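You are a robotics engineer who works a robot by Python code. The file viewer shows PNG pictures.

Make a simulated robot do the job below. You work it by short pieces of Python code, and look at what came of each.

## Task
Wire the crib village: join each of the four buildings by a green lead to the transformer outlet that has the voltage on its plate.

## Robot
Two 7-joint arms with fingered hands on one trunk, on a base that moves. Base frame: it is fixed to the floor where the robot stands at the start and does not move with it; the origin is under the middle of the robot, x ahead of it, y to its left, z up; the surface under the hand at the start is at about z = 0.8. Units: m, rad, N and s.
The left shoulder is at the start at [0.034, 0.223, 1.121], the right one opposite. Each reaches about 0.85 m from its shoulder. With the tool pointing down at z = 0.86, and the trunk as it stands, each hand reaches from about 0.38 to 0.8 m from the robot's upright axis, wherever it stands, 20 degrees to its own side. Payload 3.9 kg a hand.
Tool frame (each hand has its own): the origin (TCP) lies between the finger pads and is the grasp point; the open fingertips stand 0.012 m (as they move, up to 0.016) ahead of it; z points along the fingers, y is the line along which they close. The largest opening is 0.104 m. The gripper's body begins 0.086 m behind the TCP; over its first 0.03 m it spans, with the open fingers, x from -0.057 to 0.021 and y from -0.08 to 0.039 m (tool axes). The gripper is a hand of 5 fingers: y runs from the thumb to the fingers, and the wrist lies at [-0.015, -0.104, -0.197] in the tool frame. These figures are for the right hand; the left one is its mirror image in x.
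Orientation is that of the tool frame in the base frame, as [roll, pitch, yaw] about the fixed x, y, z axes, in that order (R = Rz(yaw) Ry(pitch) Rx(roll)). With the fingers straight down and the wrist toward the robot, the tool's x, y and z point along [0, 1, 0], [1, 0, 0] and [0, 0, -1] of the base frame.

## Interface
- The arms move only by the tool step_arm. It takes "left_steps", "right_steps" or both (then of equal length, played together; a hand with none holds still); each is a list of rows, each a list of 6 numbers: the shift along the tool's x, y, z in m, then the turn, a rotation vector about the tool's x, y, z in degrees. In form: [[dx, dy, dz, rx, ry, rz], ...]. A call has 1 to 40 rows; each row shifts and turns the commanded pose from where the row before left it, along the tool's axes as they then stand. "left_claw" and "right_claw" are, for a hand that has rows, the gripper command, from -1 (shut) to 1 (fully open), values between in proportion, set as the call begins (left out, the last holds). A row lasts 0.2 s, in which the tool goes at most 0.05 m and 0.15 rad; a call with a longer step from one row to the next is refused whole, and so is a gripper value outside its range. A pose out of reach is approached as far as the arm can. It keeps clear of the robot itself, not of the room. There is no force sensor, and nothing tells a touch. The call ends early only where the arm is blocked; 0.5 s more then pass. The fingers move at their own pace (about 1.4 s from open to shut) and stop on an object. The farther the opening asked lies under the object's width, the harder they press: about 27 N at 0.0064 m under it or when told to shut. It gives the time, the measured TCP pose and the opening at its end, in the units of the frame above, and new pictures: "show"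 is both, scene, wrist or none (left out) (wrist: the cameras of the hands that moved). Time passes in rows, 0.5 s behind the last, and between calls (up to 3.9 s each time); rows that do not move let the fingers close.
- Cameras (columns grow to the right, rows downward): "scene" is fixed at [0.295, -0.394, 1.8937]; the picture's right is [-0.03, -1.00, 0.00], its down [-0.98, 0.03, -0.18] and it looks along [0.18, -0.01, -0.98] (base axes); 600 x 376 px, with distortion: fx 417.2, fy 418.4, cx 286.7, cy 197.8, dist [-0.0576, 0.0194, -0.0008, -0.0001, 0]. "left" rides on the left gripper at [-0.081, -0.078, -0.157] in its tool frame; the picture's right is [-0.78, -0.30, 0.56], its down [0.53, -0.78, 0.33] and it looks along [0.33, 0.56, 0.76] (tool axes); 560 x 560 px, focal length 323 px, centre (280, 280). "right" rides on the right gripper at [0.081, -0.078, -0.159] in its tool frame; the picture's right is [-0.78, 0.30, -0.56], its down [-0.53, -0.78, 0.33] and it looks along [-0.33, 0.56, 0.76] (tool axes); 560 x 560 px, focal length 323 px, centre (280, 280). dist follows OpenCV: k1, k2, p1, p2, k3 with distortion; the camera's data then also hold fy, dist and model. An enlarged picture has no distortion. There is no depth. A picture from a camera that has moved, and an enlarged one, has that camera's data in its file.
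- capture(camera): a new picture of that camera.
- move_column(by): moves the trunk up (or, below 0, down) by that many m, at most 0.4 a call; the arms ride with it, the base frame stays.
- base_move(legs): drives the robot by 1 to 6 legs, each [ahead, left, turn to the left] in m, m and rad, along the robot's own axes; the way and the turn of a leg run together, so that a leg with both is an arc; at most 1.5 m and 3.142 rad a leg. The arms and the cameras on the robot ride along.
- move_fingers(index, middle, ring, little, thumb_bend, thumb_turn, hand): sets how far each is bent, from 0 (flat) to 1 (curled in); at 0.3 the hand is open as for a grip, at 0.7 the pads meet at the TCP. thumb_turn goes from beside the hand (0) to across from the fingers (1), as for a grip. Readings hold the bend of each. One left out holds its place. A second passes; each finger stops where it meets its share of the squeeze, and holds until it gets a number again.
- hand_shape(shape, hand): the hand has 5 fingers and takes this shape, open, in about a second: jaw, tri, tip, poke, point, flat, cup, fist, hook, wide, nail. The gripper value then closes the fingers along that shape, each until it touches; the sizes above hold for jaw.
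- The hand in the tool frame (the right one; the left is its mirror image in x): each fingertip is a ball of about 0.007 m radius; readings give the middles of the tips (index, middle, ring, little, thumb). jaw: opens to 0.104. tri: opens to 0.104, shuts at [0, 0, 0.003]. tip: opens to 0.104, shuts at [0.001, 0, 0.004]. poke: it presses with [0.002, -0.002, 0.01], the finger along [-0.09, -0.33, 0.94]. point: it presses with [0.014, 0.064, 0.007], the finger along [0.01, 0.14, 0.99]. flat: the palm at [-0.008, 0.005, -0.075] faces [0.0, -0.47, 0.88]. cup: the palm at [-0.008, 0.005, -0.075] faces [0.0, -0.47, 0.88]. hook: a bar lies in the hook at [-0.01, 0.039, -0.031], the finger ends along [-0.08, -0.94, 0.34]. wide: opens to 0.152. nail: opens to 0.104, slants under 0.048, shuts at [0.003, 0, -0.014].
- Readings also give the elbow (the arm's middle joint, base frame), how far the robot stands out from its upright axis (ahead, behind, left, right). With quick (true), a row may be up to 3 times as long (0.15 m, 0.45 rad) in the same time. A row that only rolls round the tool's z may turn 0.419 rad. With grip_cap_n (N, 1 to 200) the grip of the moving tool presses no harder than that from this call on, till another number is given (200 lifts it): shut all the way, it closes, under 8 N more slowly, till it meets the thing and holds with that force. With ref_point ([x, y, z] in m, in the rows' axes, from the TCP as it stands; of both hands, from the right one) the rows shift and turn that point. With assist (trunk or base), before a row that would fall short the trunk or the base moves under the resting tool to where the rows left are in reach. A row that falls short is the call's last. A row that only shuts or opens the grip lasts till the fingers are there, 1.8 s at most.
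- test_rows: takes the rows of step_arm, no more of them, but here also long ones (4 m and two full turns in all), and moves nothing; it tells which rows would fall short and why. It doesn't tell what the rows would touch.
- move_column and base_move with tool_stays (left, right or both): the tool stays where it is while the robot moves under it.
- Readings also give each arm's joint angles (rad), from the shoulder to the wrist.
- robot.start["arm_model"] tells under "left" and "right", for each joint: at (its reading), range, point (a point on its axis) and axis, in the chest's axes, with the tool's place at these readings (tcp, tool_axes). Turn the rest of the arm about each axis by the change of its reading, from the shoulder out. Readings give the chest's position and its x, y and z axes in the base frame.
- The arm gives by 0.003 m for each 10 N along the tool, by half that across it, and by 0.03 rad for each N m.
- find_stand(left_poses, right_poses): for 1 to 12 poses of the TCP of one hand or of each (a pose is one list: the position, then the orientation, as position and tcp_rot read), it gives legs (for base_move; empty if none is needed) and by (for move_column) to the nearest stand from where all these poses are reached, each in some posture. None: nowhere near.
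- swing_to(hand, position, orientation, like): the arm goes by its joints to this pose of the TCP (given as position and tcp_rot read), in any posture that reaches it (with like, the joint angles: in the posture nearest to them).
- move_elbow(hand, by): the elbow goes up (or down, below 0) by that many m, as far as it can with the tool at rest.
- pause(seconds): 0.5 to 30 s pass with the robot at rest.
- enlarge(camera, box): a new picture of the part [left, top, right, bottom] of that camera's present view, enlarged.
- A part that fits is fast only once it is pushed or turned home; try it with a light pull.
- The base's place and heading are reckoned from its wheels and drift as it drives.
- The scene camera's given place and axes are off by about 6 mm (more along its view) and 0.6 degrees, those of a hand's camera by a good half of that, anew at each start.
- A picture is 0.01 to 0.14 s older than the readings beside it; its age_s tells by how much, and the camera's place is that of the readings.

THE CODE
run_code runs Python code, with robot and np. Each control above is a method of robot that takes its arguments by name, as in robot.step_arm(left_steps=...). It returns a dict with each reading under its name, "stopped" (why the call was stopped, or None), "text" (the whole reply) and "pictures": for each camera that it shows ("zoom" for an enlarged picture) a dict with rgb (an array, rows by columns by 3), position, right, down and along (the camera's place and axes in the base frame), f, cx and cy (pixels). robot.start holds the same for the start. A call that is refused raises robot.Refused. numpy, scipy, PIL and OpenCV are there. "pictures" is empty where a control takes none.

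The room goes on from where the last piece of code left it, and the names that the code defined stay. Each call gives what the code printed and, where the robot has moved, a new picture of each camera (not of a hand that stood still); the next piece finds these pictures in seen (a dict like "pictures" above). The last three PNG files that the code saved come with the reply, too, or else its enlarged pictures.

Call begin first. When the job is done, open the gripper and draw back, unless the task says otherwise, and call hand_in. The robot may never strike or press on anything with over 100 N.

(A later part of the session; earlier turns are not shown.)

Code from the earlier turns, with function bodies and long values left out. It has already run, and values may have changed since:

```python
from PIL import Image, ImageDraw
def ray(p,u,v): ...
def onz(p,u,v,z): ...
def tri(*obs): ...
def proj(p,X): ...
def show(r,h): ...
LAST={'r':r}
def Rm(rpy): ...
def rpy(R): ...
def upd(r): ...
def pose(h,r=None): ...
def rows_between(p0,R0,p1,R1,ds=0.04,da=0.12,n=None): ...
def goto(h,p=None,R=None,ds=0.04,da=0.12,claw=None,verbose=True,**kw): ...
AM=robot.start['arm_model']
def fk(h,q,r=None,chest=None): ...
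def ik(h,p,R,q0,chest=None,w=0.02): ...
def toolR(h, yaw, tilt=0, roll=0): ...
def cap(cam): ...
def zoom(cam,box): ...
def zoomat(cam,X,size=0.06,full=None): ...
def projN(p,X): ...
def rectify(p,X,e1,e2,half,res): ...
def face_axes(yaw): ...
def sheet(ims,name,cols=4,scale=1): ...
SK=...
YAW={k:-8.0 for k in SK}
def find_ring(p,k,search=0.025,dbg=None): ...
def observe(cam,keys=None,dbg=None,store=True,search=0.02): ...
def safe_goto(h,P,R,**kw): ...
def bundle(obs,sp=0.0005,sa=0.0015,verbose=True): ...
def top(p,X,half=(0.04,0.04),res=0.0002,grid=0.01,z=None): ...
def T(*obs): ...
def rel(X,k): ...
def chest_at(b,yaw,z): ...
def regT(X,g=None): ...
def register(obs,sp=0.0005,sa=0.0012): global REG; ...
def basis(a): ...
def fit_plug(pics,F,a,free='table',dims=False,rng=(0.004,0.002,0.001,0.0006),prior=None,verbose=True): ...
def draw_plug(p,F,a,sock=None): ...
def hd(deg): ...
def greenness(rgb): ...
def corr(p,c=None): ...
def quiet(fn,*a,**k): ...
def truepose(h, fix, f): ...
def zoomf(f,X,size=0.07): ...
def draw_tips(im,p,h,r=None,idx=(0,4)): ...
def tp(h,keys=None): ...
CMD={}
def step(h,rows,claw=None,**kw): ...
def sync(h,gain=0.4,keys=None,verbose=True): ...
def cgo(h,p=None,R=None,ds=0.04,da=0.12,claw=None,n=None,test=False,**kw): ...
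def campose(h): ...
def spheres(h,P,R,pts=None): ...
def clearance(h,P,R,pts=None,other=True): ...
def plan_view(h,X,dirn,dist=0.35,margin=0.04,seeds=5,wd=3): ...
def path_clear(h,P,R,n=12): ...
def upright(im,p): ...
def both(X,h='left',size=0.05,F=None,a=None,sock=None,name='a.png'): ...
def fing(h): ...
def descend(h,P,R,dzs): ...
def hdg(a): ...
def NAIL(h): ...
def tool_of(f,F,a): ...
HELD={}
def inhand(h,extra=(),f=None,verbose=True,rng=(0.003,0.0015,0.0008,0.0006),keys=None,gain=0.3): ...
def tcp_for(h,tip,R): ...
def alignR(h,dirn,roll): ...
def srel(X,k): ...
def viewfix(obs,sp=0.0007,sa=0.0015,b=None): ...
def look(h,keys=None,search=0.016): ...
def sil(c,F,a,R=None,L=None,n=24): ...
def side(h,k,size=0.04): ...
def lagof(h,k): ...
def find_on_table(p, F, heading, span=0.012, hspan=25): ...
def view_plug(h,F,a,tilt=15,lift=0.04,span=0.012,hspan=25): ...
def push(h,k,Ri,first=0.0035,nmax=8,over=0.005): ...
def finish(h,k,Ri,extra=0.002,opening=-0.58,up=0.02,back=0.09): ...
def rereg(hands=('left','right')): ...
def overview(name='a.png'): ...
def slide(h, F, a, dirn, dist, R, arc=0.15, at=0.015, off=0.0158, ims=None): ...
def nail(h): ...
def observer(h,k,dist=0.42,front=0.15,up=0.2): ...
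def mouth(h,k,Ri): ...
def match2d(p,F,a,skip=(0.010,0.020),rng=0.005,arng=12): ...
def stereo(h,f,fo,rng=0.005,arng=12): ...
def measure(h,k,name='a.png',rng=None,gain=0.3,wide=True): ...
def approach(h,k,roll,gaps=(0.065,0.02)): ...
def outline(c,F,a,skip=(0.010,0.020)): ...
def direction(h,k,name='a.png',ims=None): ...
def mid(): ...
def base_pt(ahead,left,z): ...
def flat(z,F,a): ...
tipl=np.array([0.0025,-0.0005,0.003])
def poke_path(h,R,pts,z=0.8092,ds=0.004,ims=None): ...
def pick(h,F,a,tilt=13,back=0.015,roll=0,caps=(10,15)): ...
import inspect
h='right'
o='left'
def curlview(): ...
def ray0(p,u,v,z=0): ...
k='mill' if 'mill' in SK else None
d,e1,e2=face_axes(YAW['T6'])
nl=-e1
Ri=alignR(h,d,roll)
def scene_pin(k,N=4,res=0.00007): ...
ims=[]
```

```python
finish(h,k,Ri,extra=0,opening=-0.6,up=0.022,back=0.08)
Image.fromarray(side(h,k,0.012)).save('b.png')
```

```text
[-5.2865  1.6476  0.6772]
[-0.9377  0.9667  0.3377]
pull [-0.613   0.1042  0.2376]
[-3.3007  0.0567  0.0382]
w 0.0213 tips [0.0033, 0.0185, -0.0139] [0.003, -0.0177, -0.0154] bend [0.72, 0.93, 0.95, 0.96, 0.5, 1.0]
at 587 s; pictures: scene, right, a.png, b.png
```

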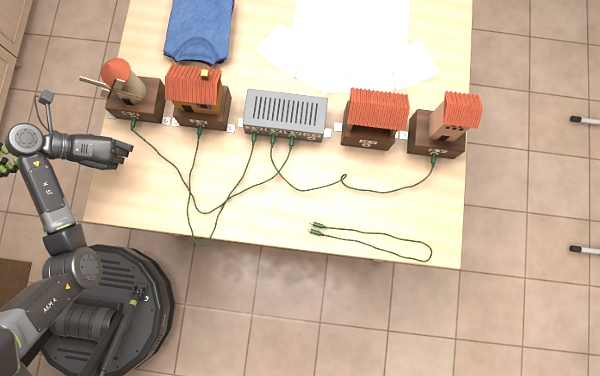

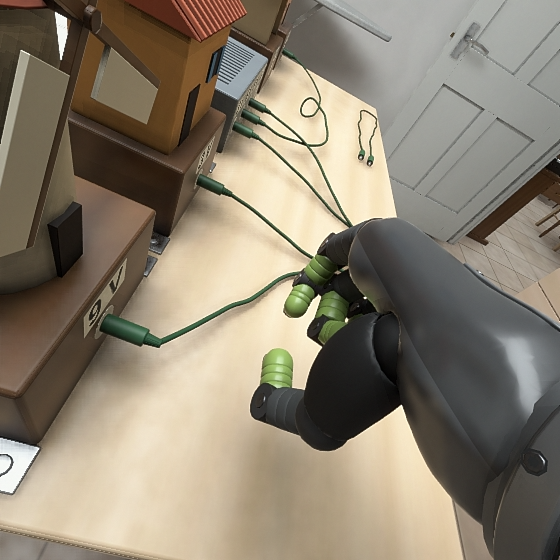

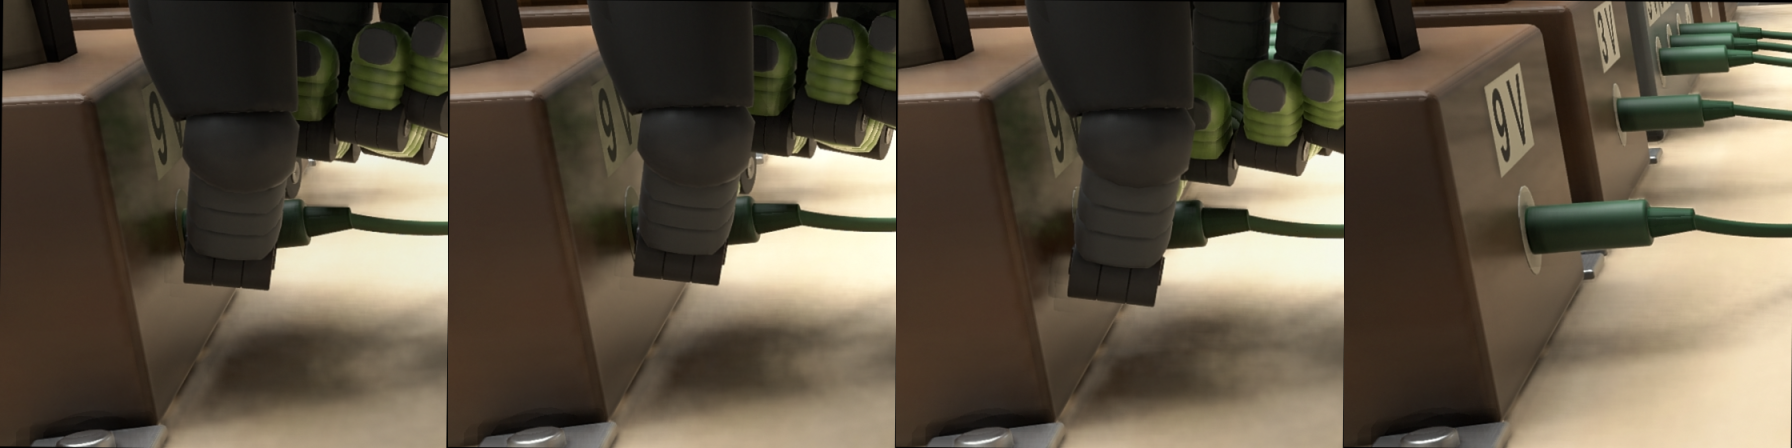

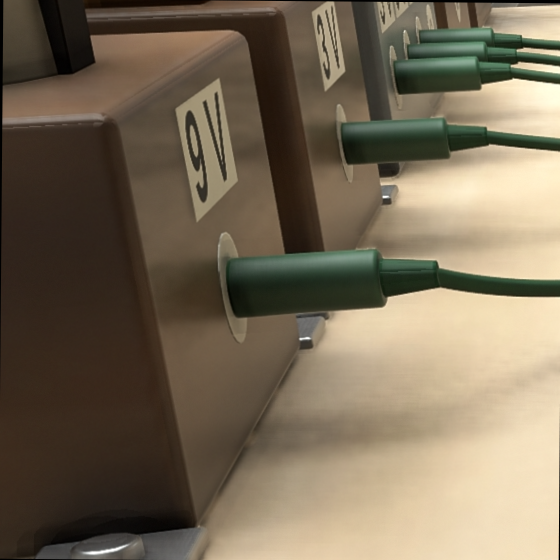

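```python
cgo(h,CMD[h][0]+[0,0,0.06]-d*0.06,toolR(h,20,14,0),ds=0.03,da=0.1,test=True)
CMD[o]=list(pose(o));cgo(o,CMD[o][0]+[0,0,0.06]-d*0.03,ds=0.03,test=True)
r=upd(robot.base_move(legs=[[0,-0.49,0]]));print(r['stopped'],r['robot x, y, heading'],pose('right')[0],pose('left')[0])
rereg(); d,e1,e2=face_axes(YAW['T6']); nl=-e1
b=r['robot x, y, heading'];B=np.array([b[0],b[1],0]);print([(kk,round((SK[kk]-B)@d,3),round((SK[kk]-B)@nl,3)) for kk in ('T12','stable')])
overview()
```

```text
None [0.0857, -0.1289, -0.168] [ 0.4761 -0.457   0.9327] [ 0.4893 -0.2048  0.9603]
left 253 [('T12', np.float64(10.92))]
right 254 [('T12', np.float64(10.94)), ('stable', np.float64(10.93))]
REG mm/mrad [ 1.2  -2.24 -0.5 ] sd [0.52 0.6  1.75] cost 1.7 dof 6
[('T12', np.float64(0.598), np.float64(-0.247)), ('stable', np.float64(0.598), np.float64(-0.393))]
at 594 s; pictures: scene, right, left, a.png
```

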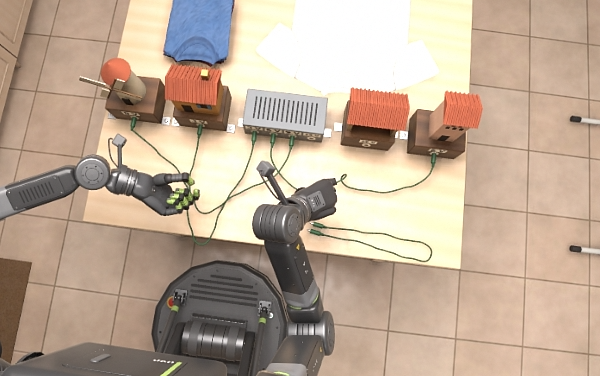

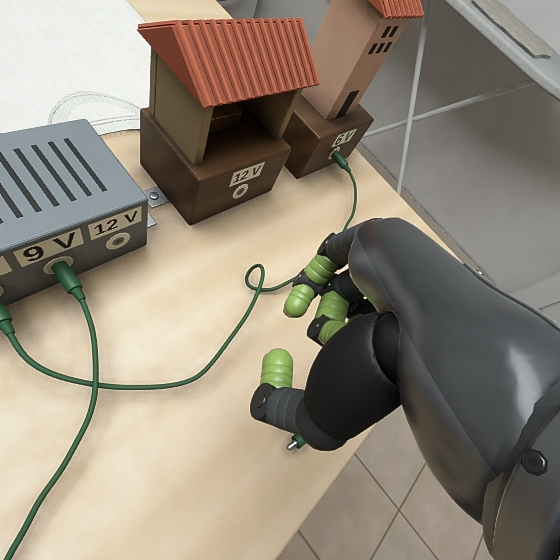

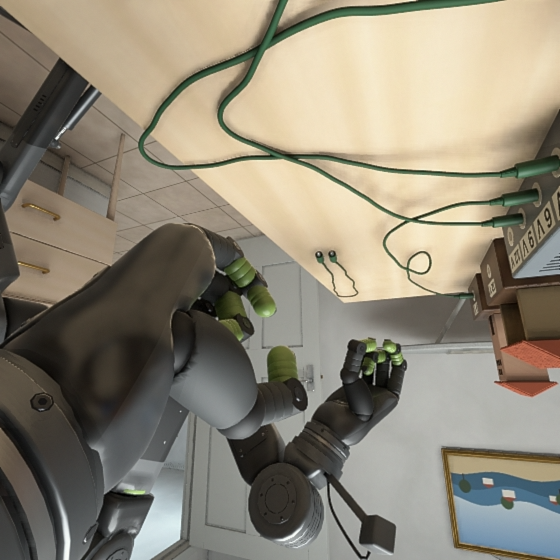

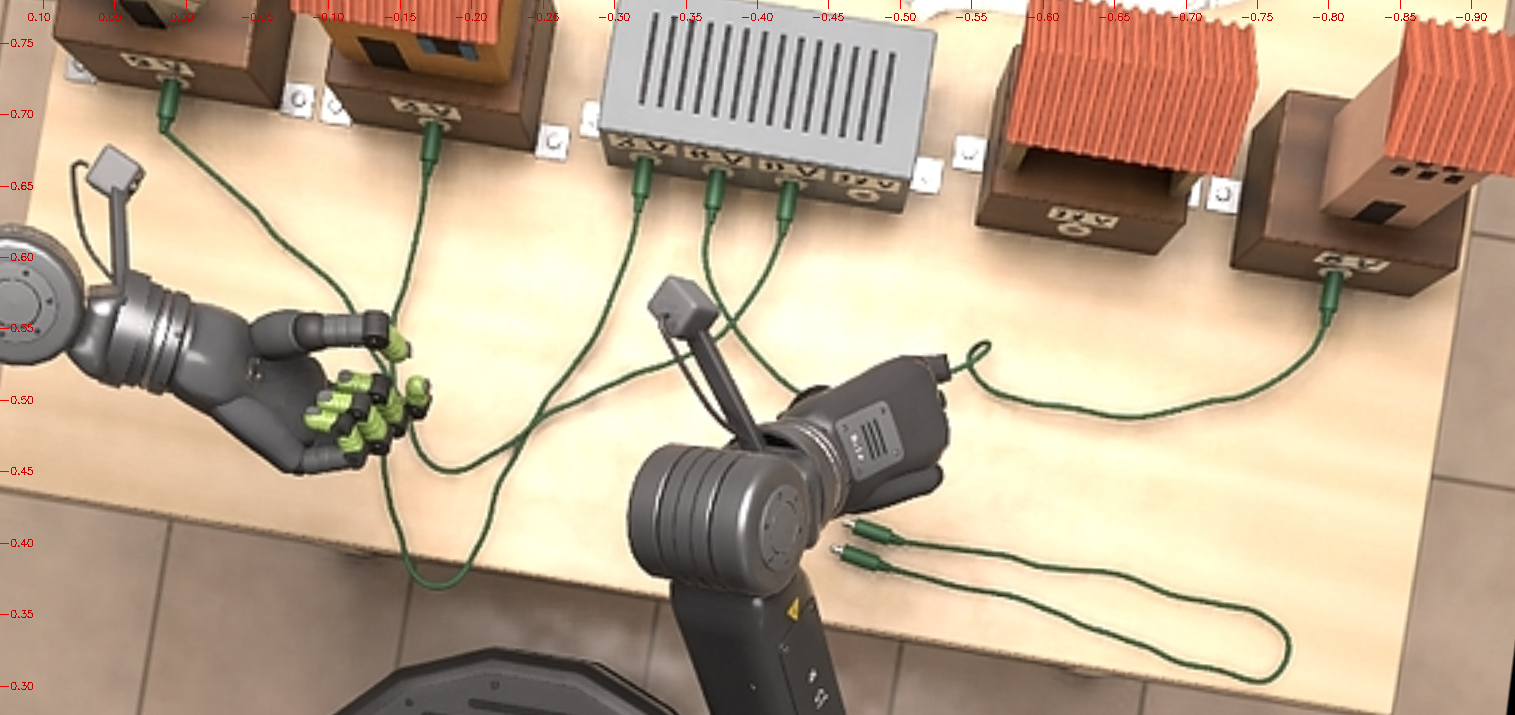

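```python
upd(robot.hand_shape(shape='poke',hand=h));fing(h)
Rp=toolR('right',85,5,-18)
print(tipl,LAST['r']['right_fingertips'])
tl=np.array(LAST['r']['right_fingertips'][0])
cgo(h,np.array([0.385,-0.57,0.87])-Rp@tl,Rp,test=True,da=0.1);f=sync(h)
z=zoomf(f,np.array([0.395,-0.50,0.804]),0.16)
Image.fromarray(top(z,[0.40,-0.51,0.805],(0.08,0.06),0.00015,0.01)).save('a.png')
```

```text
w 0.0002 tips [0.0028, 0.0065, 0.0054] [0.0101, 0.0007, -0.0396] bend [0.67, 0.91, 0.93, 0.92, 1.0, 0.95]
[ 0.0025 -0.0005  0.003 ] [[0.0028, 0.0065, 0.0054], [-0.0097, -0.0032, -0.0429], [-0.0252, -0.0065, -0.0528], [-0.0372, -0.009, -0.0561], [0.0101, 0.0007, -0.0396]]
right true [ 0.3761 -0.5734  0.8728] rings 2 true-cmd [-0.9 -0.8 -0.1] [ 0.15  0.03 -0.19]
at 599 s; pictures: scene, right, a.png
```

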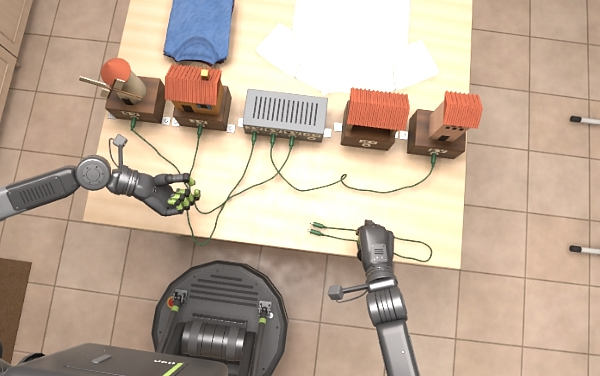

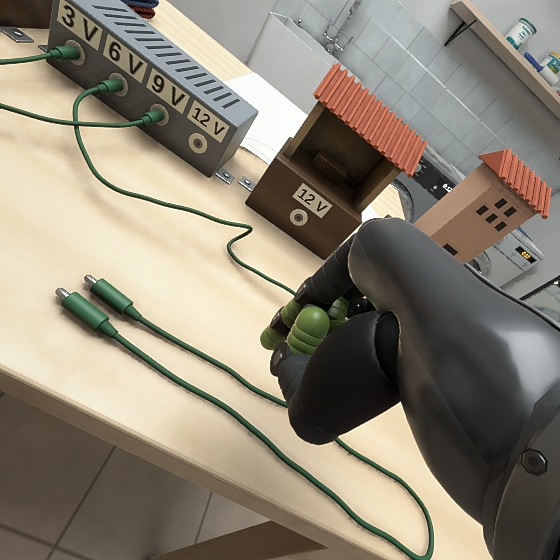

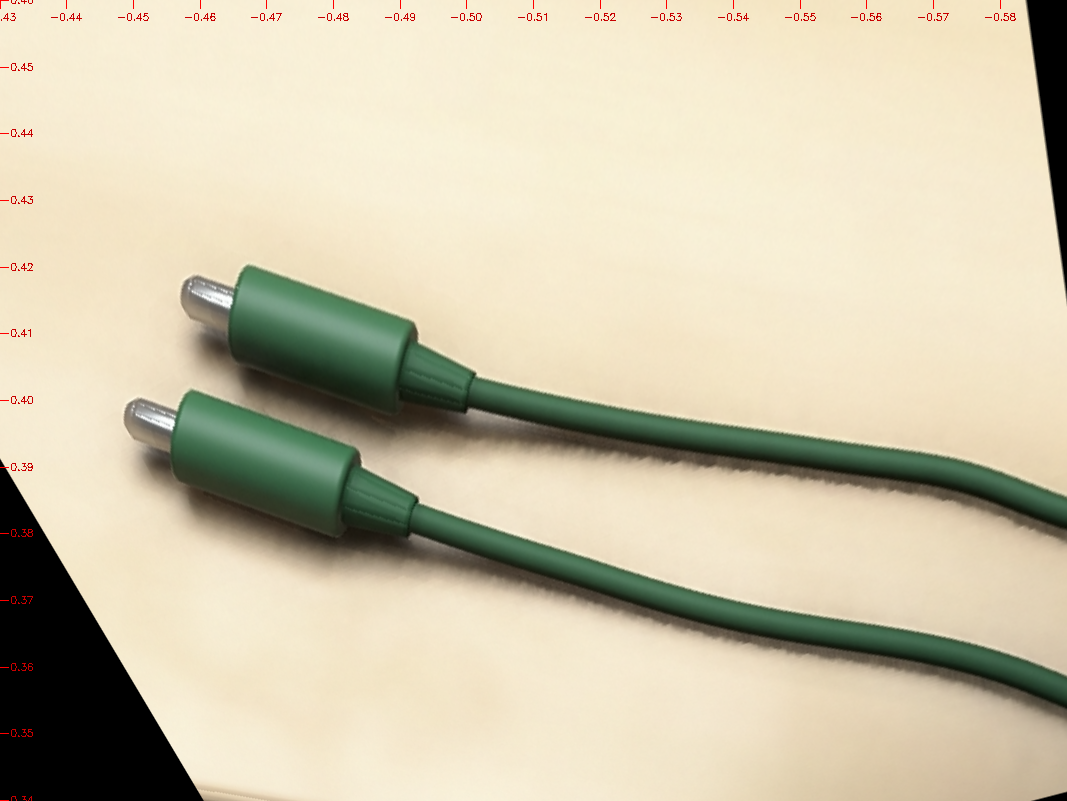

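```python
step(h,[[0]*6]*2);fing(h)
tipl=np.array(LAST['r']['right_fingertips'][0]);print(tipl)
ims=[]
poke_path(h,Rp,[(0.3865,-0.516),(0.395,-0.498),(0.404,-0.479),(0.425,-0.484),(0.452,-0.495)],z=0.8085,ims=ims)
cgo(h,np.array([0.40,-0.57,0.87])-Rp@tipl,Rp,test=True);f=sync(h)
z=zoomf(f,np.array([0.42,-0.50,0.804]),0.2)
sheet(ims,'b.png',4,0.7)
Image.fromarray(top(z,[0.43,-0.51,0.805],(0.09,0.08),0.0002,0.01)).save('a.png')
```

```text
w 0.0002 tips [0.0019, -0.0002, 0.0033] [0.0058, -0.0026, -0.0405] bend [0.71, 0.93, 0.95, 0.96, 1.0, 1.0]
[ 0.0019 -0.0002  0.0033]
right true [ 0.3837 -0.5168  0.8409] rings 2 true-cmd [-1.8  1.3 -0.7] [ 0.03  0.14 -0.19]
right true [ 0.3852 -0.5184  0.8102] rings 2 true-cmd [-0.3 -0.3 -1.4] [ 0.09  0.12 -0.26]
right true [ 0.3992 -0.5715  0.8718] rings 2 true-cmd [ 0.1  0.6 -1.3] [ 0.15 -0.06 -0.04]
at 613 s; pictures: scene, right, b.png, a.png
```

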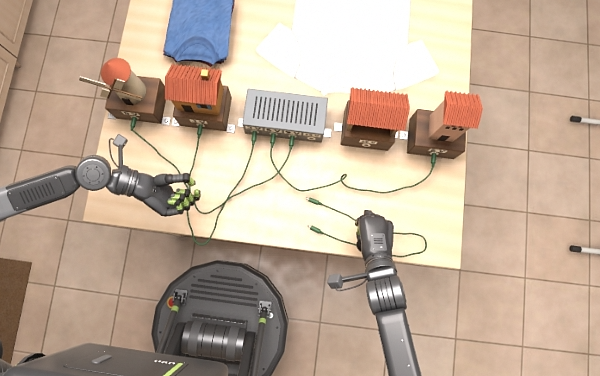

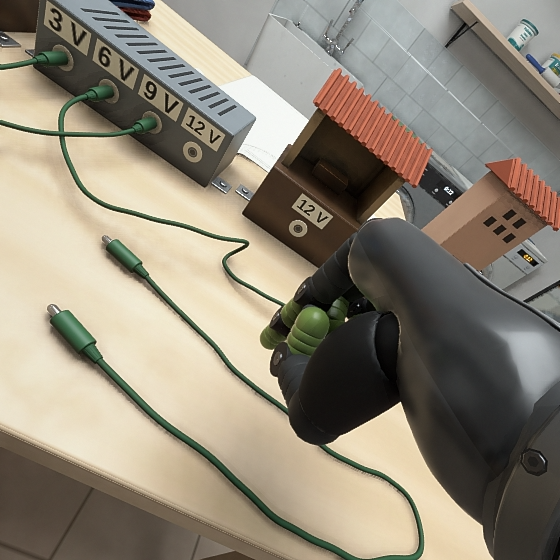

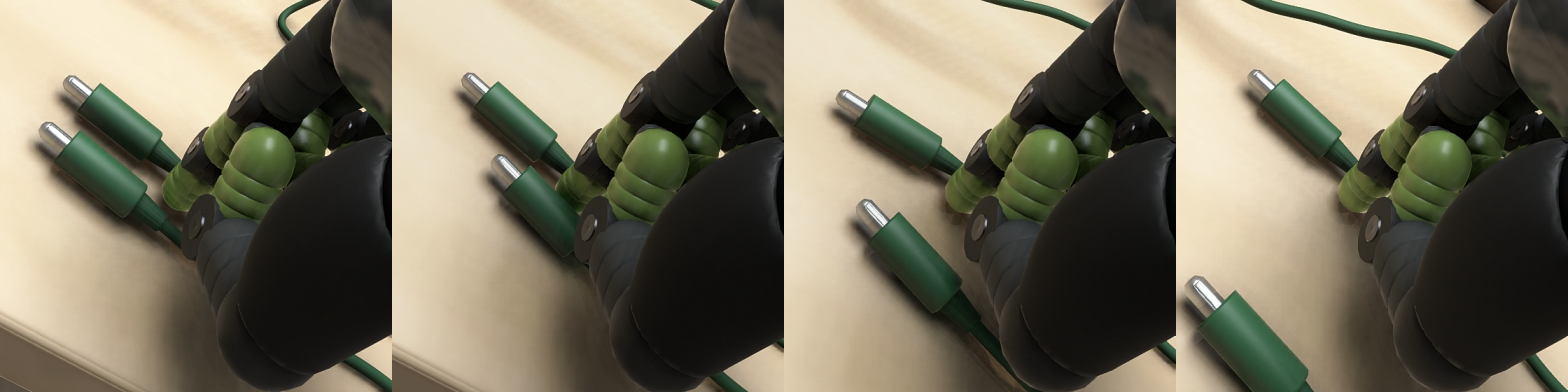

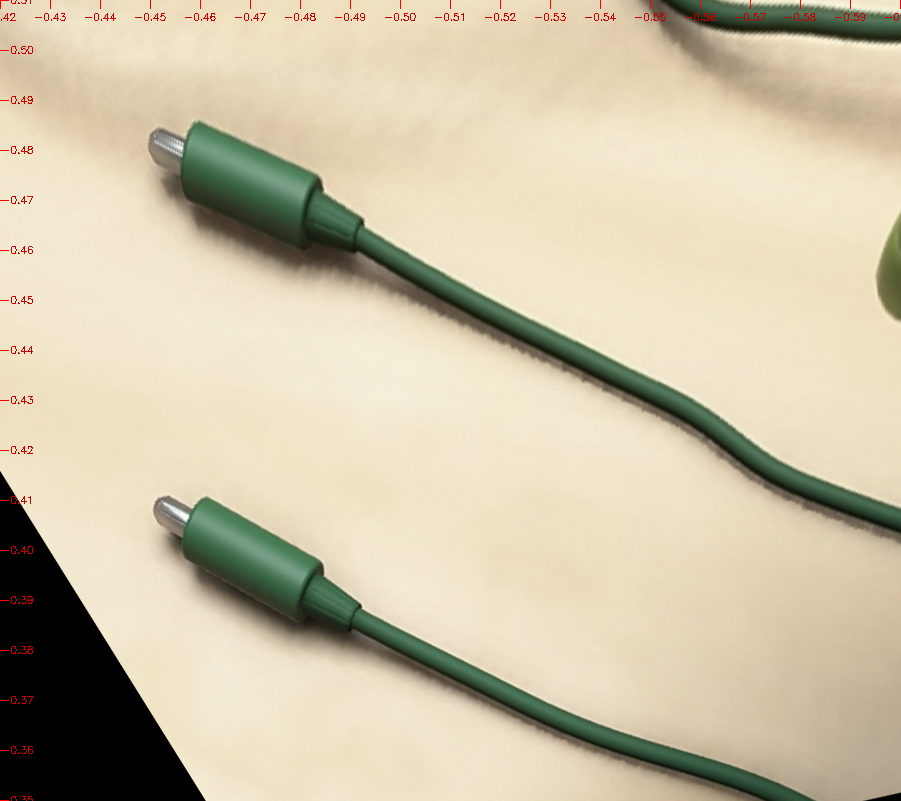

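```python
cgo(h,np.array([0.45,-0.52,0.89]),toolR(h,66,15,0),test=True,da=0.1)
nail(h)
F,a,im=view_plug(h,np.array([0.478,-0.458,0.8058]),hd(66),lift=0.05)
print(F,hdg(a))
fo=cap(o);z=zoomf(fo,F,0.2)
sheet([im,upright(z['rgb'],z)],'a.png',2)
```

```text
w 0.0237 tips [0.0036, 0.0192, -0.0129] [0.0017, -0.0204, -0.0147] bend [0.71, 0.93, 0.95, 0.96, 0.5, 1.0]
right true [ 0.46   -0.4994  0.855 ] rings 2 true-cmd [ 0.3 -0.3 -0.8] [-0.24 -0.1   0.15]
coarse score 0.92 [ 0.4777 -0.4587  0.8058] 65.0
plug F [ 0.4774 -0.4588  0.8058] heading 65.5 pitch 0.0 n [78] med res 0.34 
[ 0.4774 -0.4588  0.8058] 65.48903013360905
at 620 s; pictures: scene, right, a.png
```

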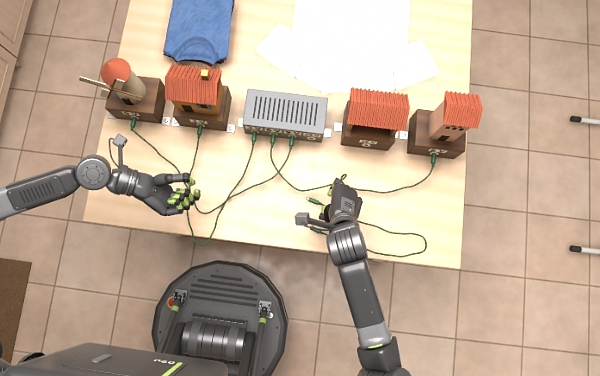

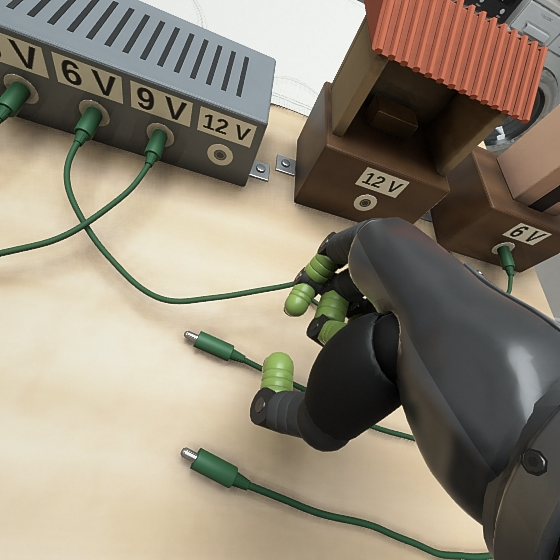

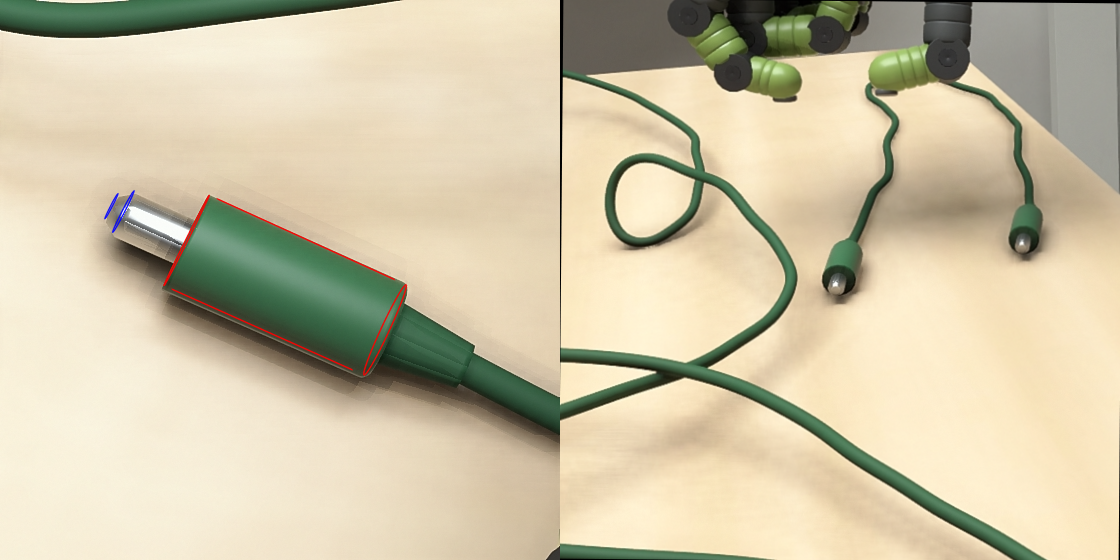

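```python
G=F-a*0.015;G[2]=0.809;Rg=toolR(h,hdg(a),13,0);Pg=G-Rg@NAIL(h);sv=np.cross(a,[0,0,1.]);print(sv)
def lv(size=0.13):
    fo=cap(o);z=zoomf(fo,G+[0,0,0.01],size);return upright(z['rgb'],z)
ims=[]
cgo(h,Pg+[0,0,0.028]-sv*0.014,Rg,test=True);sync(h,verbose=False);ims.append(lv())
cgo(h,Pg+[0,0,0.015]-sv*0.014,Rg,ds=0.006);sync(h,verbose=False);ims.append(lv())
cgo(h,Pg+[0,0,0.014],Rg,ds=0.005);sync(h,verbose=False);ims.append(lv())
cgo(h,Pg+[0,0,0.006],Rg,ds=0.005);f=sync(h,verbose=False);ims.append(lv())
ims.append(draw_plug(zoomf(f,G,0.09),F,a))
sheet(ims,'a.png',3)
```

```text
[ 0.9099 -0.4149  0.    ]
at 624 s; pictures: scene, right, a.png
```

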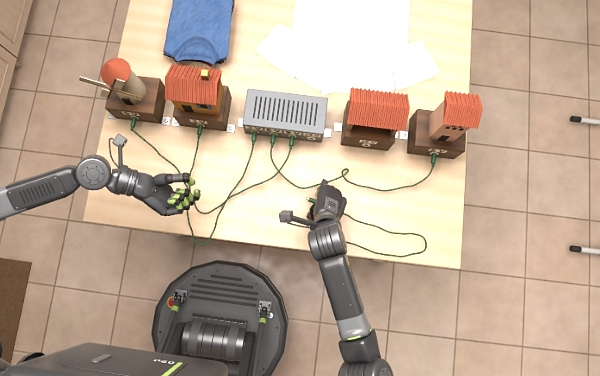

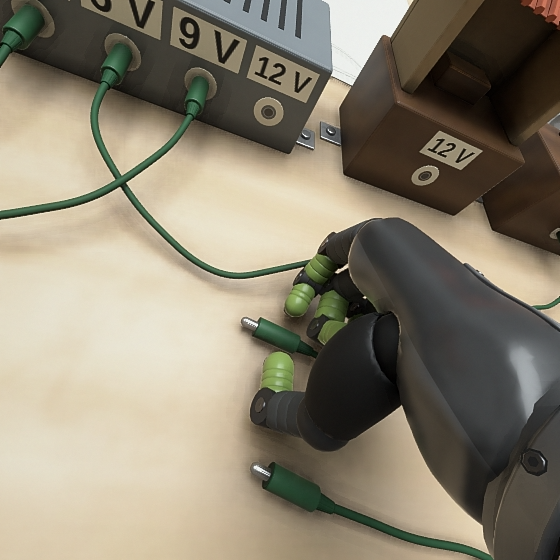

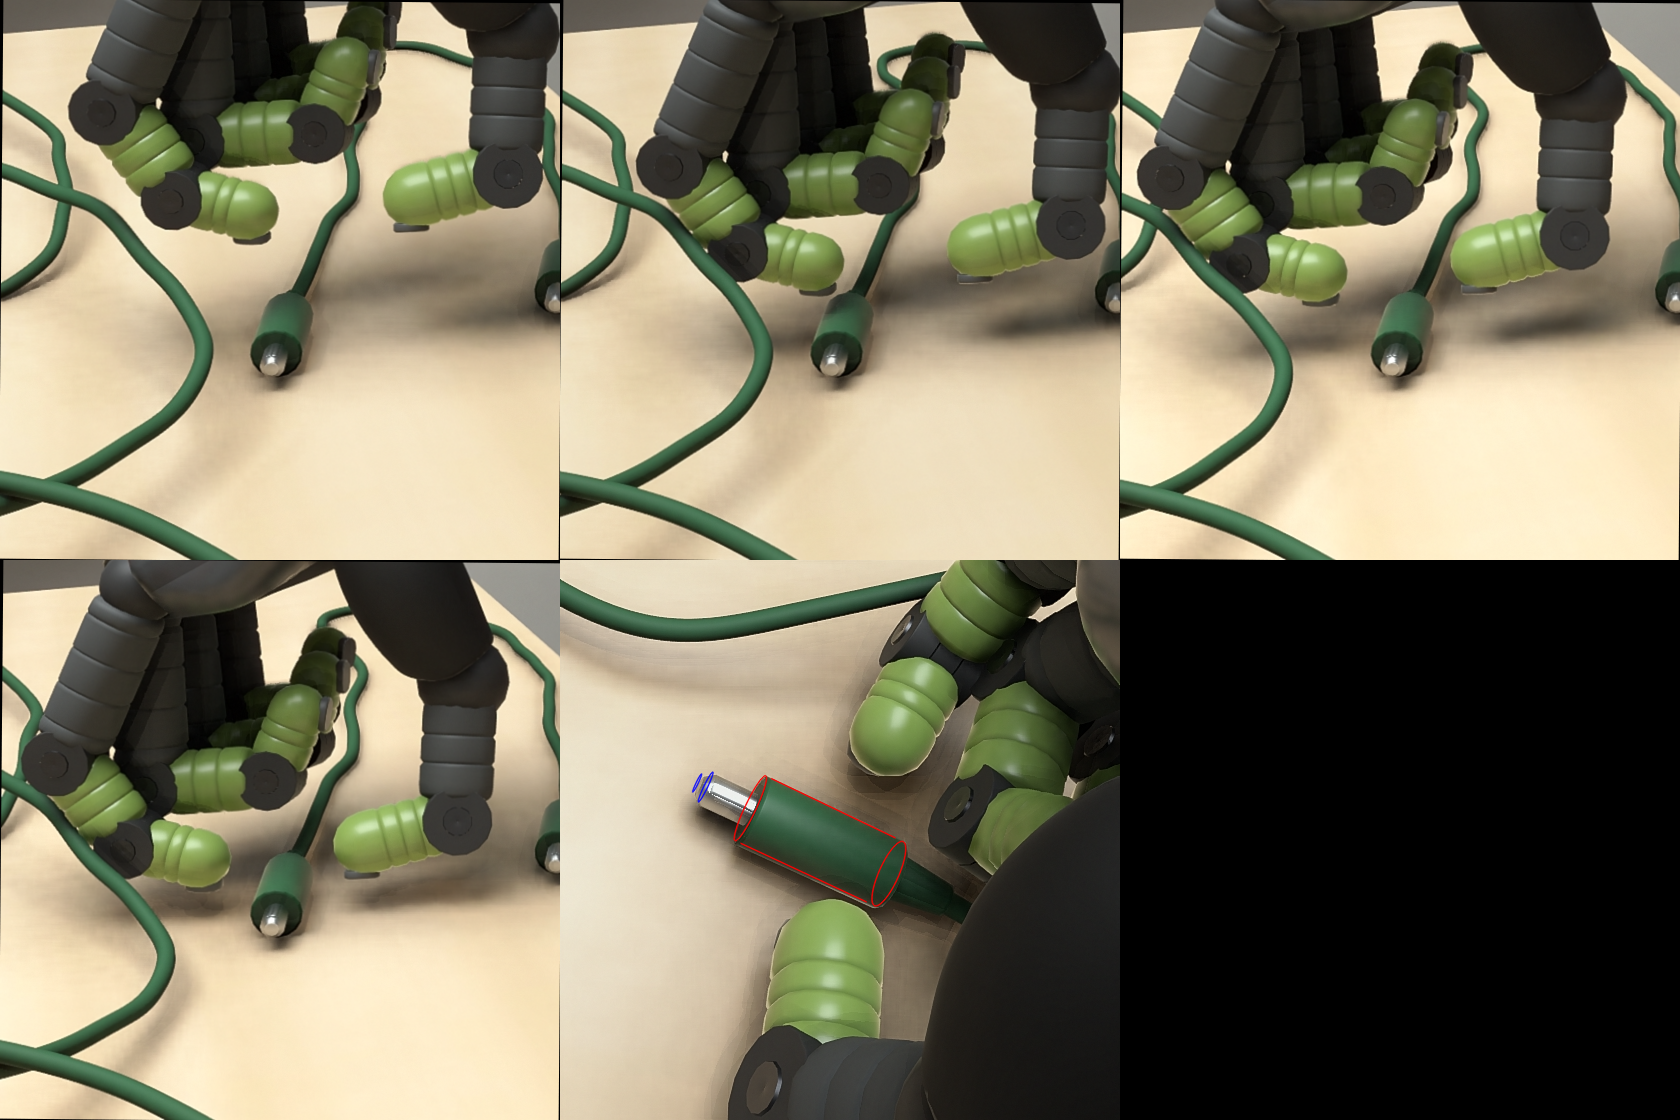

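```python
def pick2(h,F,a,G,Pg,Rg,tilt=13,back=0.015,caps=(10,15)):
    f=descend(h,Pg,Rg,[0.003,0.0,-0.0015,-0.0025])
    ims=[draw_plug(zoomf(f,G,0.07),F,a),lv()]
    step(h,[[0]*6],claw=-1,grip_cap_n=5);fing(h);step(h,[[0]*6]*2)
    cgo(h,CMD[h][0]+[0,0,0.024],ds=0.008);fing(h)
    for c in caps: step(h,[[0]*6]*3,claw=-1,grip_cap_n=c)
    fing(h)
    s=1 if h=='right' else -1;at=np.array([s*np.cos(np.radians(tilt)),0,np.sin(np.radians(tilt))])
    HELD[h]=(np.array([s*0.004,-0.0018,-0.0105])+at*back,at)
    f=sync(h,verbose=False);Fq=f['P']+f['R']@HELD[h][0];z=zoomf(f,Fq-f['R']@at*0.01,0.06);Fq,aq,sc=match2d(z,Fq,f['R']@at);print('held score %.2f'%sc)
    HELD[h]=tool_of(f,Fq,aq);ims.append(draw_plug(z,Fq,aq));ims.append(lv())
    return ims
ims=pick2(h,F,a,G,Pg,Rg);sheet(ims,'a.png',2);print(HELD[h])
```

```text
dz 0.0030 true-goal [2.3 0.7 3. ]
dz 0.0000 true-goal [-1.2 -1.5  0.9]
dz -0.0015 true-goal [ 0.7 -0.9 -2.2]
dz -0.0025 true-goal [-0.6 -0.3 -2.3]
w 0.0111 tips [0.0027, 0.0112, -0.0136] [0.0033, -0.0145, -0.0155] bend [0.74, 0.93, 0.95, 0.96, 0.5, 1.0]
w 0.0067 tips [0.0032, 0.0103, -0.0127] [0.0024, -0.0128, -0.0154] bend [0.74, 0.98, 0.99, 1.0, 0.5, 1.0]
w 0.0058 tips [0.004, 0.0089, -0.0127] [0.0033, -0.0128, -0.0157] bend [0.75, 1.0, 1.0, 1.0, 0.5, 1.0]
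held score 0.49
(array([ 0.0171,  0.0001, -0.0087]), array([ 0.9696, -0.0372,  0.2417]))
at 632 s; pictures: scene, right, a.png
```

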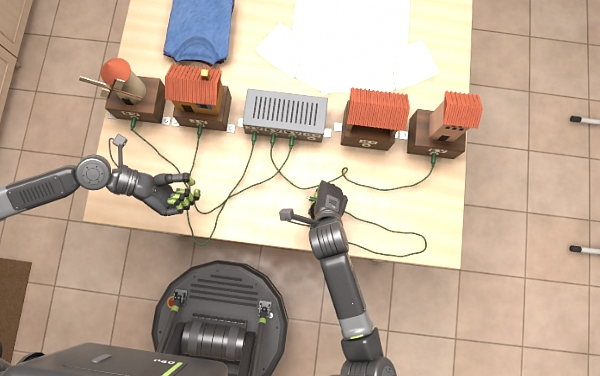

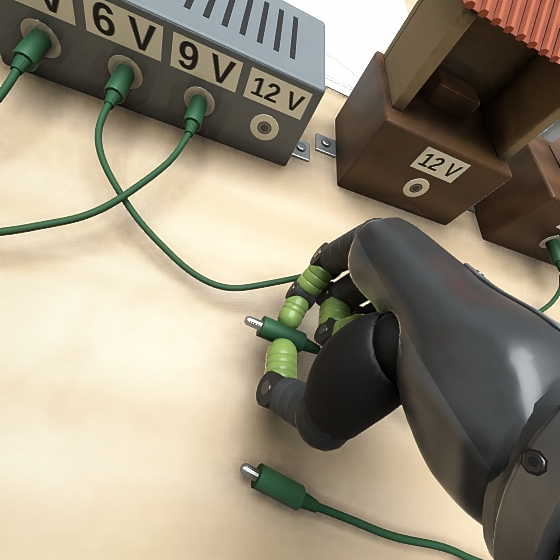

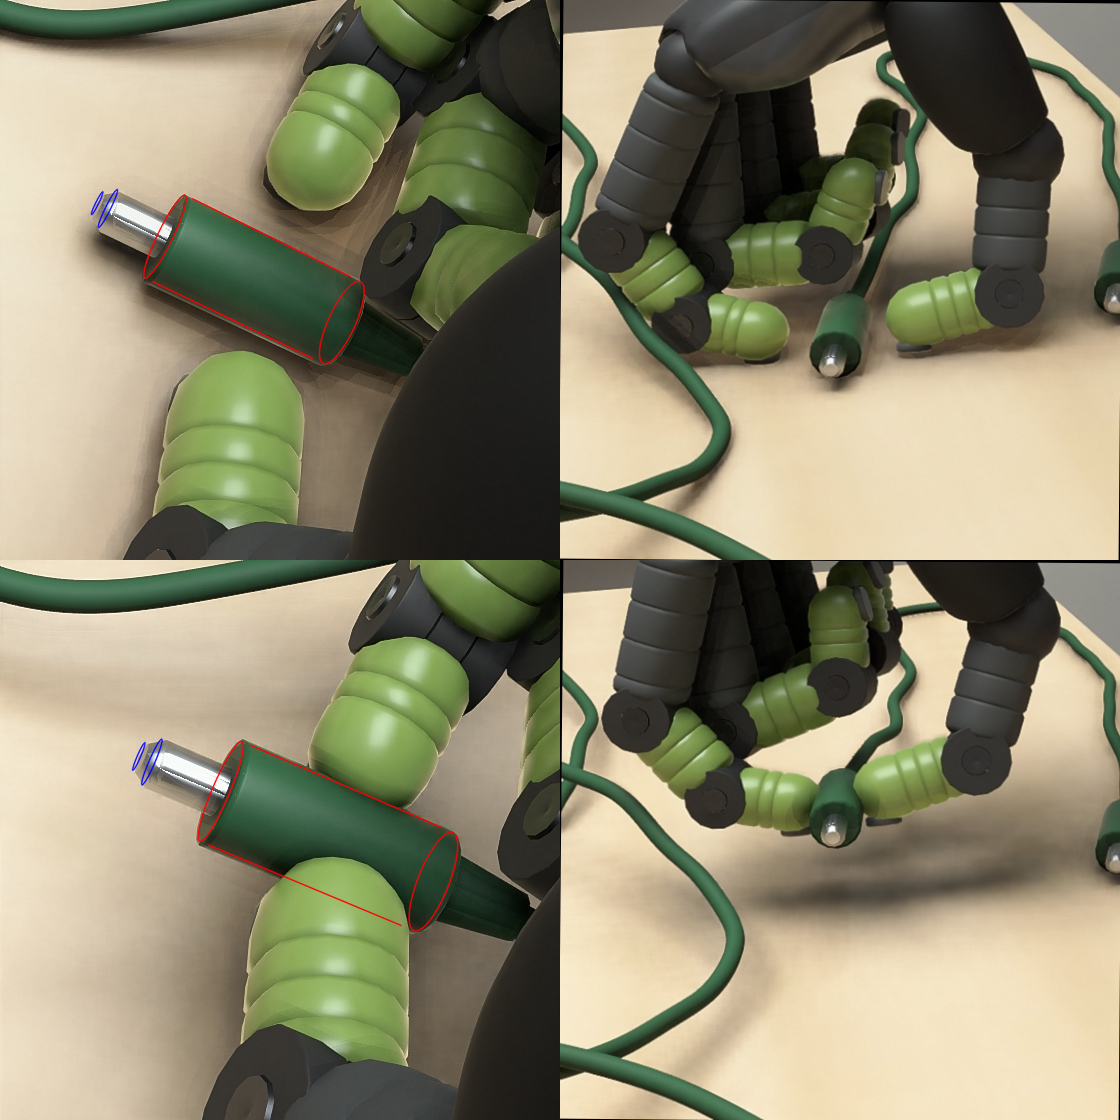

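```python
k='stable'
def dview():
    z=zoom('scene',[280,130,480,290]);return top(z,[0.46,-0.63,0.802],(0.25,0.19),0.0007,0.05)
cgo(h,CMD[h][0]+[0,0,0.04],ds=0.012)
cgo(h,np.array([0.53,-0.50,0.90]),toolR(h,50,14,0),ds=0.012,da=0.07,test=True);ims=[dview()]
cgo(h,np.array([0.545,-0.55,0.90]),toolR(h,25,14,0),ds=0.012,da=0.07,test=True);ims.append(dview());fing(h)
sheet(ims,'a.png',2)
```

```text
w 0.0053 tips [0.0034, 0.0095, -0.0128] [0.0025, -0.0118, -0.0165] bend [0.74, 1.0, 1.0, 1.0, 0.5, 1.0]
at 638 s; pictures: scene, right, a.png
```

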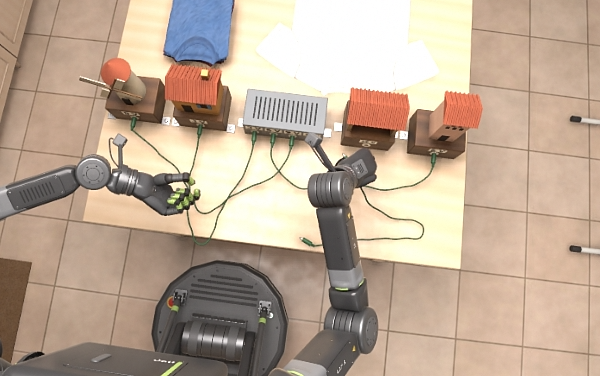

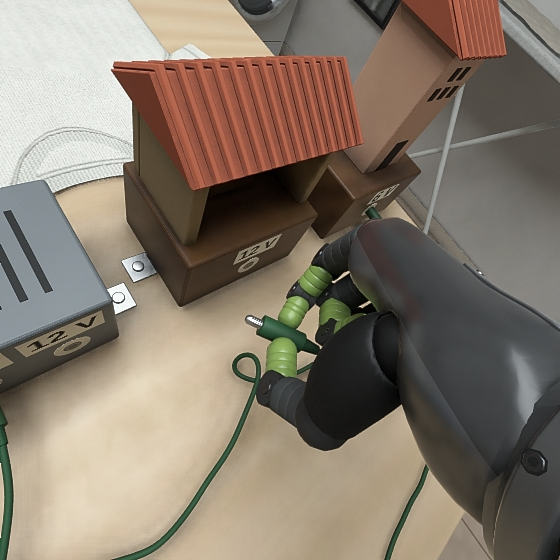

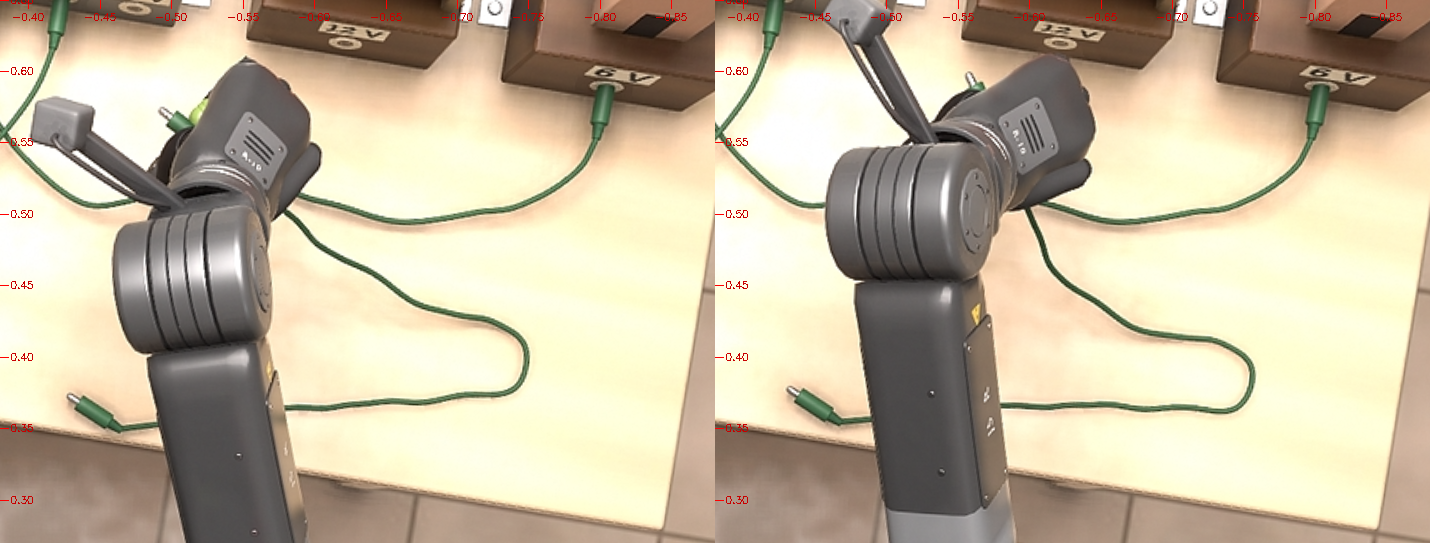

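```python
z=zoom('scene',[265,205,365,268]);Image.fromarray(top(z,[0.385,-0.45,0.804],(0.09,0.07),0.0002,0.01)).save('a.png')
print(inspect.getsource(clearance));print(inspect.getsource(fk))
print(LAST['r']['right_elbow'],LAST['r']['left_joint angles'],[np.round(x,3) for x in fk('right',LAST['r']['right_joint angles'])[2]])
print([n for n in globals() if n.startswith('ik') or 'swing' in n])
```

```text
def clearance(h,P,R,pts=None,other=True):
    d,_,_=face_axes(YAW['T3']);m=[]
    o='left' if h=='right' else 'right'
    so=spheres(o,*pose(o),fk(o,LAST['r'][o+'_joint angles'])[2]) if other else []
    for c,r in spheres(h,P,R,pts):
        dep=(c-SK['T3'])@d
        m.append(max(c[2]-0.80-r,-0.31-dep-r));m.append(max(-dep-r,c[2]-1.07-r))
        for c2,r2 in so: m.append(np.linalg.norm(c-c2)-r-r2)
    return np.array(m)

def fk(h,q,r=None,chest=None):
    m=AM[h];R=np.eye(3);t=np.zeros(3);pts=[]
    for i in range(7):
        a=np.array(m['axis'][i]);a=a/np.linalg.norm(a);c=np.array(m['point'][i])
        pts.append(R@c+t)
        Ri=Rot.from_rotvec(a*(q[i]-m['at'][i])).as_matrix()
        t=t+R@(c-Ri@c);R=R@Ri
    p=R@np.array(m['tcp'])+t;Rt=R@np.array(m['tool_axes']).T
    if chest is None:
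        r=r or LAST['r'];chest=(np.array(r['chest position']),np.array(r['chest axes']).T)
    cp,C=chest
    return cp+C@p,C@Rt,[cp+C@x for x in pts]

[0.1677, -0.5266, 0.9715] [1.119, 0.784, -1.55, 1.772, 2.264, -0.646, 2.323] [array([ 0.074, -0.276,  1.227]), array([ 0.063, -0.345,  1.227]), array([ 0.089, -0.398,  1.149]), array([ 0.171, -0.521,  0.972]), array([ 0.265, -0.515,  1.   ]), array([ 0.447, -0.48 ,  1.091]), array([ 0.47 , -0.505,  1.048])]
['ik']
at 638 s; pictures: a.png
```

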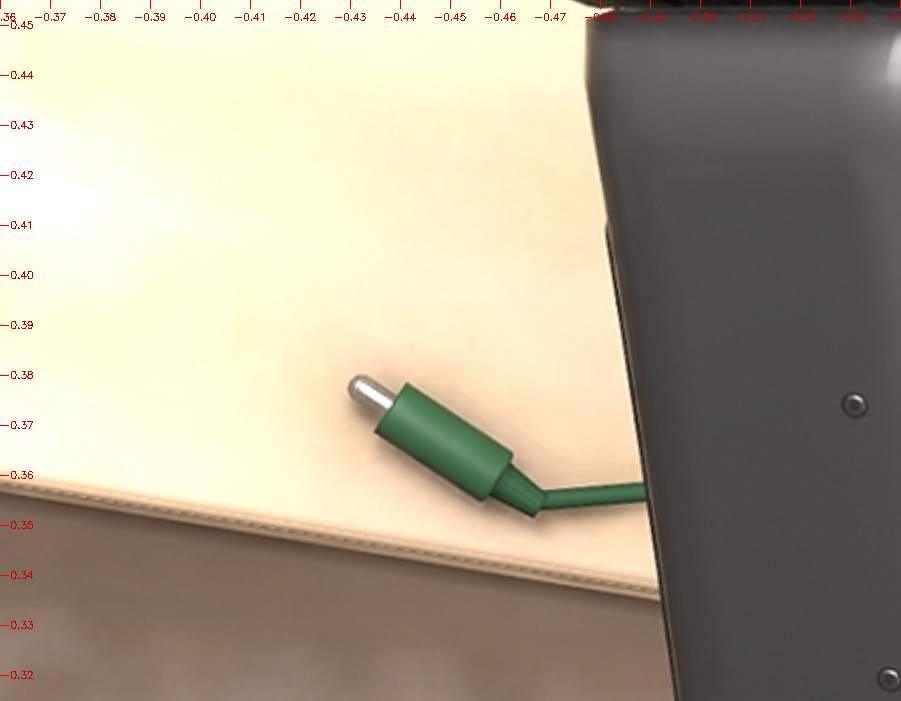

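```python
tlL=np.array([-0.0019,-0.0002,0.0033])
for hdng in (-120,-140,-160,-180,-200):
  for rl in (18,30):
    R=toolR('left',hdng,0,rl);out=[]
    for X in ([0.348,-0.447,0.8085],[0.42,-0.46,0.8085],[0.348,-0.447,0.87]):
        P=np.array(X)-R@tlL
        try:
            res=ik('left',P,R)
        except Exception as ex: res=ex
        c=clearance('left',P,R);n=len(c);out.append((res,))
    print(hdng,rl,out[0])
```

```text
-120 18 (TypeError("ik() missing 1 required positional argument: 'q0'"),)
-120 30 (TypeError("ik() missing 1 required positional argument: 'q0'"),)
-140 18 (TypeError("ik() missing 1 required positional argument: 'q0'"),)
-140 30 (TypeError("ik() missing 1 required positional argument: 'q0'"),)
-160 18 (TypeError("ik() missing 1 required positional argument: 'q0'"),)
-160 30 (TypeError("ik() missing 1 required positional argument: 'q0'"),)
-180 18 (TypeError("ik() missing 1 required positional argument: 'q0'"),)
-180 30 (TypeError("ik() missing 1 required positional argument: 'q0'"),)
-200 18 (TypeError("ik() missing 1 required positional argument: 'q0'"),)
-200 30 (TypeError("ik() missing 1 required positional argument: 'q0'"),)
at 638 s; pictures: none, as the robot has not moved
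```

```python
print(AM['left']['range'])
def oclear(hh,P,R,pts):
    oo='left' if hh=='right' else 'right'
    so=spheres(oo,*pose(oo),fk(oo,LAST['r'][oo+'_joint angles'])[2])
    return min(np.linalg.norm(c-c2)-r-r2 for c,r in spheres(hh,P,R,pts) for c2,r2 in so)
qL=np.array(LAST['r']['left_joint angles']);qn=np.array([0.7,0.1,-0.5,1.5,0.0,-1.3,0.0])
for hdng in (-120,-140,-160,-180,-200):
  for rl in (18,35):
    R=toolR('left',hdng,0,rl);s=''
    for X in ([0.348,-0.447,0.8085],[0.42,-0.46,0.8085],[0.348,-0.447,0.87]):
        P=np.array(X)-R@tlL
        q,ep,er,pts=ik('left',P,R,qn);s+=' | %.3f %.2f clr %.3f'%(ep,er,oclear('left',P,R,pts))
    print(hdng,rl,s,q.round(2))
```

```text
[[-1.15192, 2.96706], [-0.40143, 2.56563], [-2.56563, 2.56563], [0.03491, 2.51327], [-2.86234, 2.86234], [-2.00713, 2.00713], [-3.00197, 3.00197]]
-120 18  | 0.000 0.00 clr -0.010 | 0.000 0.00 clr -0.010 | 0.000 0.00 clr -0.011 [ 0.38 -0.37 -1.35  1.47 -0.54 -1.4   1.02]
-120 35  | 0.000 0.00 clr 0.028 | 0.000 0.00 clr 0.030 | 0.000 0.00 clr 0.004 [ 0.21 -0.31 -1.37  1.45 -0.97 -1.17  1.17]
-140 18  | 0.000 0.00 clr 0.044 | 0.000 0.00 clr 0.035 | 0.000 0.00 clr 0.025 [ 0.19 -0.33 -1.09  1.6  -0.38 -1.09  0.44]
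-140 35  | 0.000 0.00 clr 0.082 | 0.000 0.00 clr 0.077 | 0.000 0.00 clr 0.039 [-0.01 -0.26 -1.04  1.62 -0.65 -0.66  0.5 ]
-160 18  | 0.000 0.00 clr 0.073 | 0.000 0.00 clr 0.067 | 0.000 0.00 clr 0.028 [ 0.3  -0.25 -1.03  1.61  0.09 -1.01  0.04]
-160 35  | 0.000 0.00 clr 0.091 | 0.000 0.00 clr 0.082 | 0.000 0.00 clr 0.039 [ 0.2  -0.12 -1.04  1.65  0.07 -0.59  0.03]
-180 18  | 0.000 0.00 clr 0.075 | 0.000 0.00 clr 0.061 | 0.000 0.00 clr 0.028 [ 0.41 -0.23 -0.95  1.51  0.57 -1.03 -0.41]
-180 35  | 0.000 0.00 clr 0.092 | 0.000 0.00 clr 0.072 | 0.000 0.00 clr 0.037 [ 0.35 -0.09 -0.97  1.54  0.86 -0.67 -0.64]
-200 18  | 0.000 0.00 clr 0.073 | 0.000 0.00 clr 0.056 | 0.000 0.00 clr 0.025 [ 0.46 -0.35 -0.75  1.31  0.82 -1.26 -0.93]
-200 35  | 0.000 0.00 clr 0.090 | 0.000 0.00 clr 0.063 | 0.000 0.00 clr 0.035 [ 0.32 -0.36 -0.56  1.28  1.03 -1.21 -1.25]
at 638 s; pictures: none, as the robot has not moved
```

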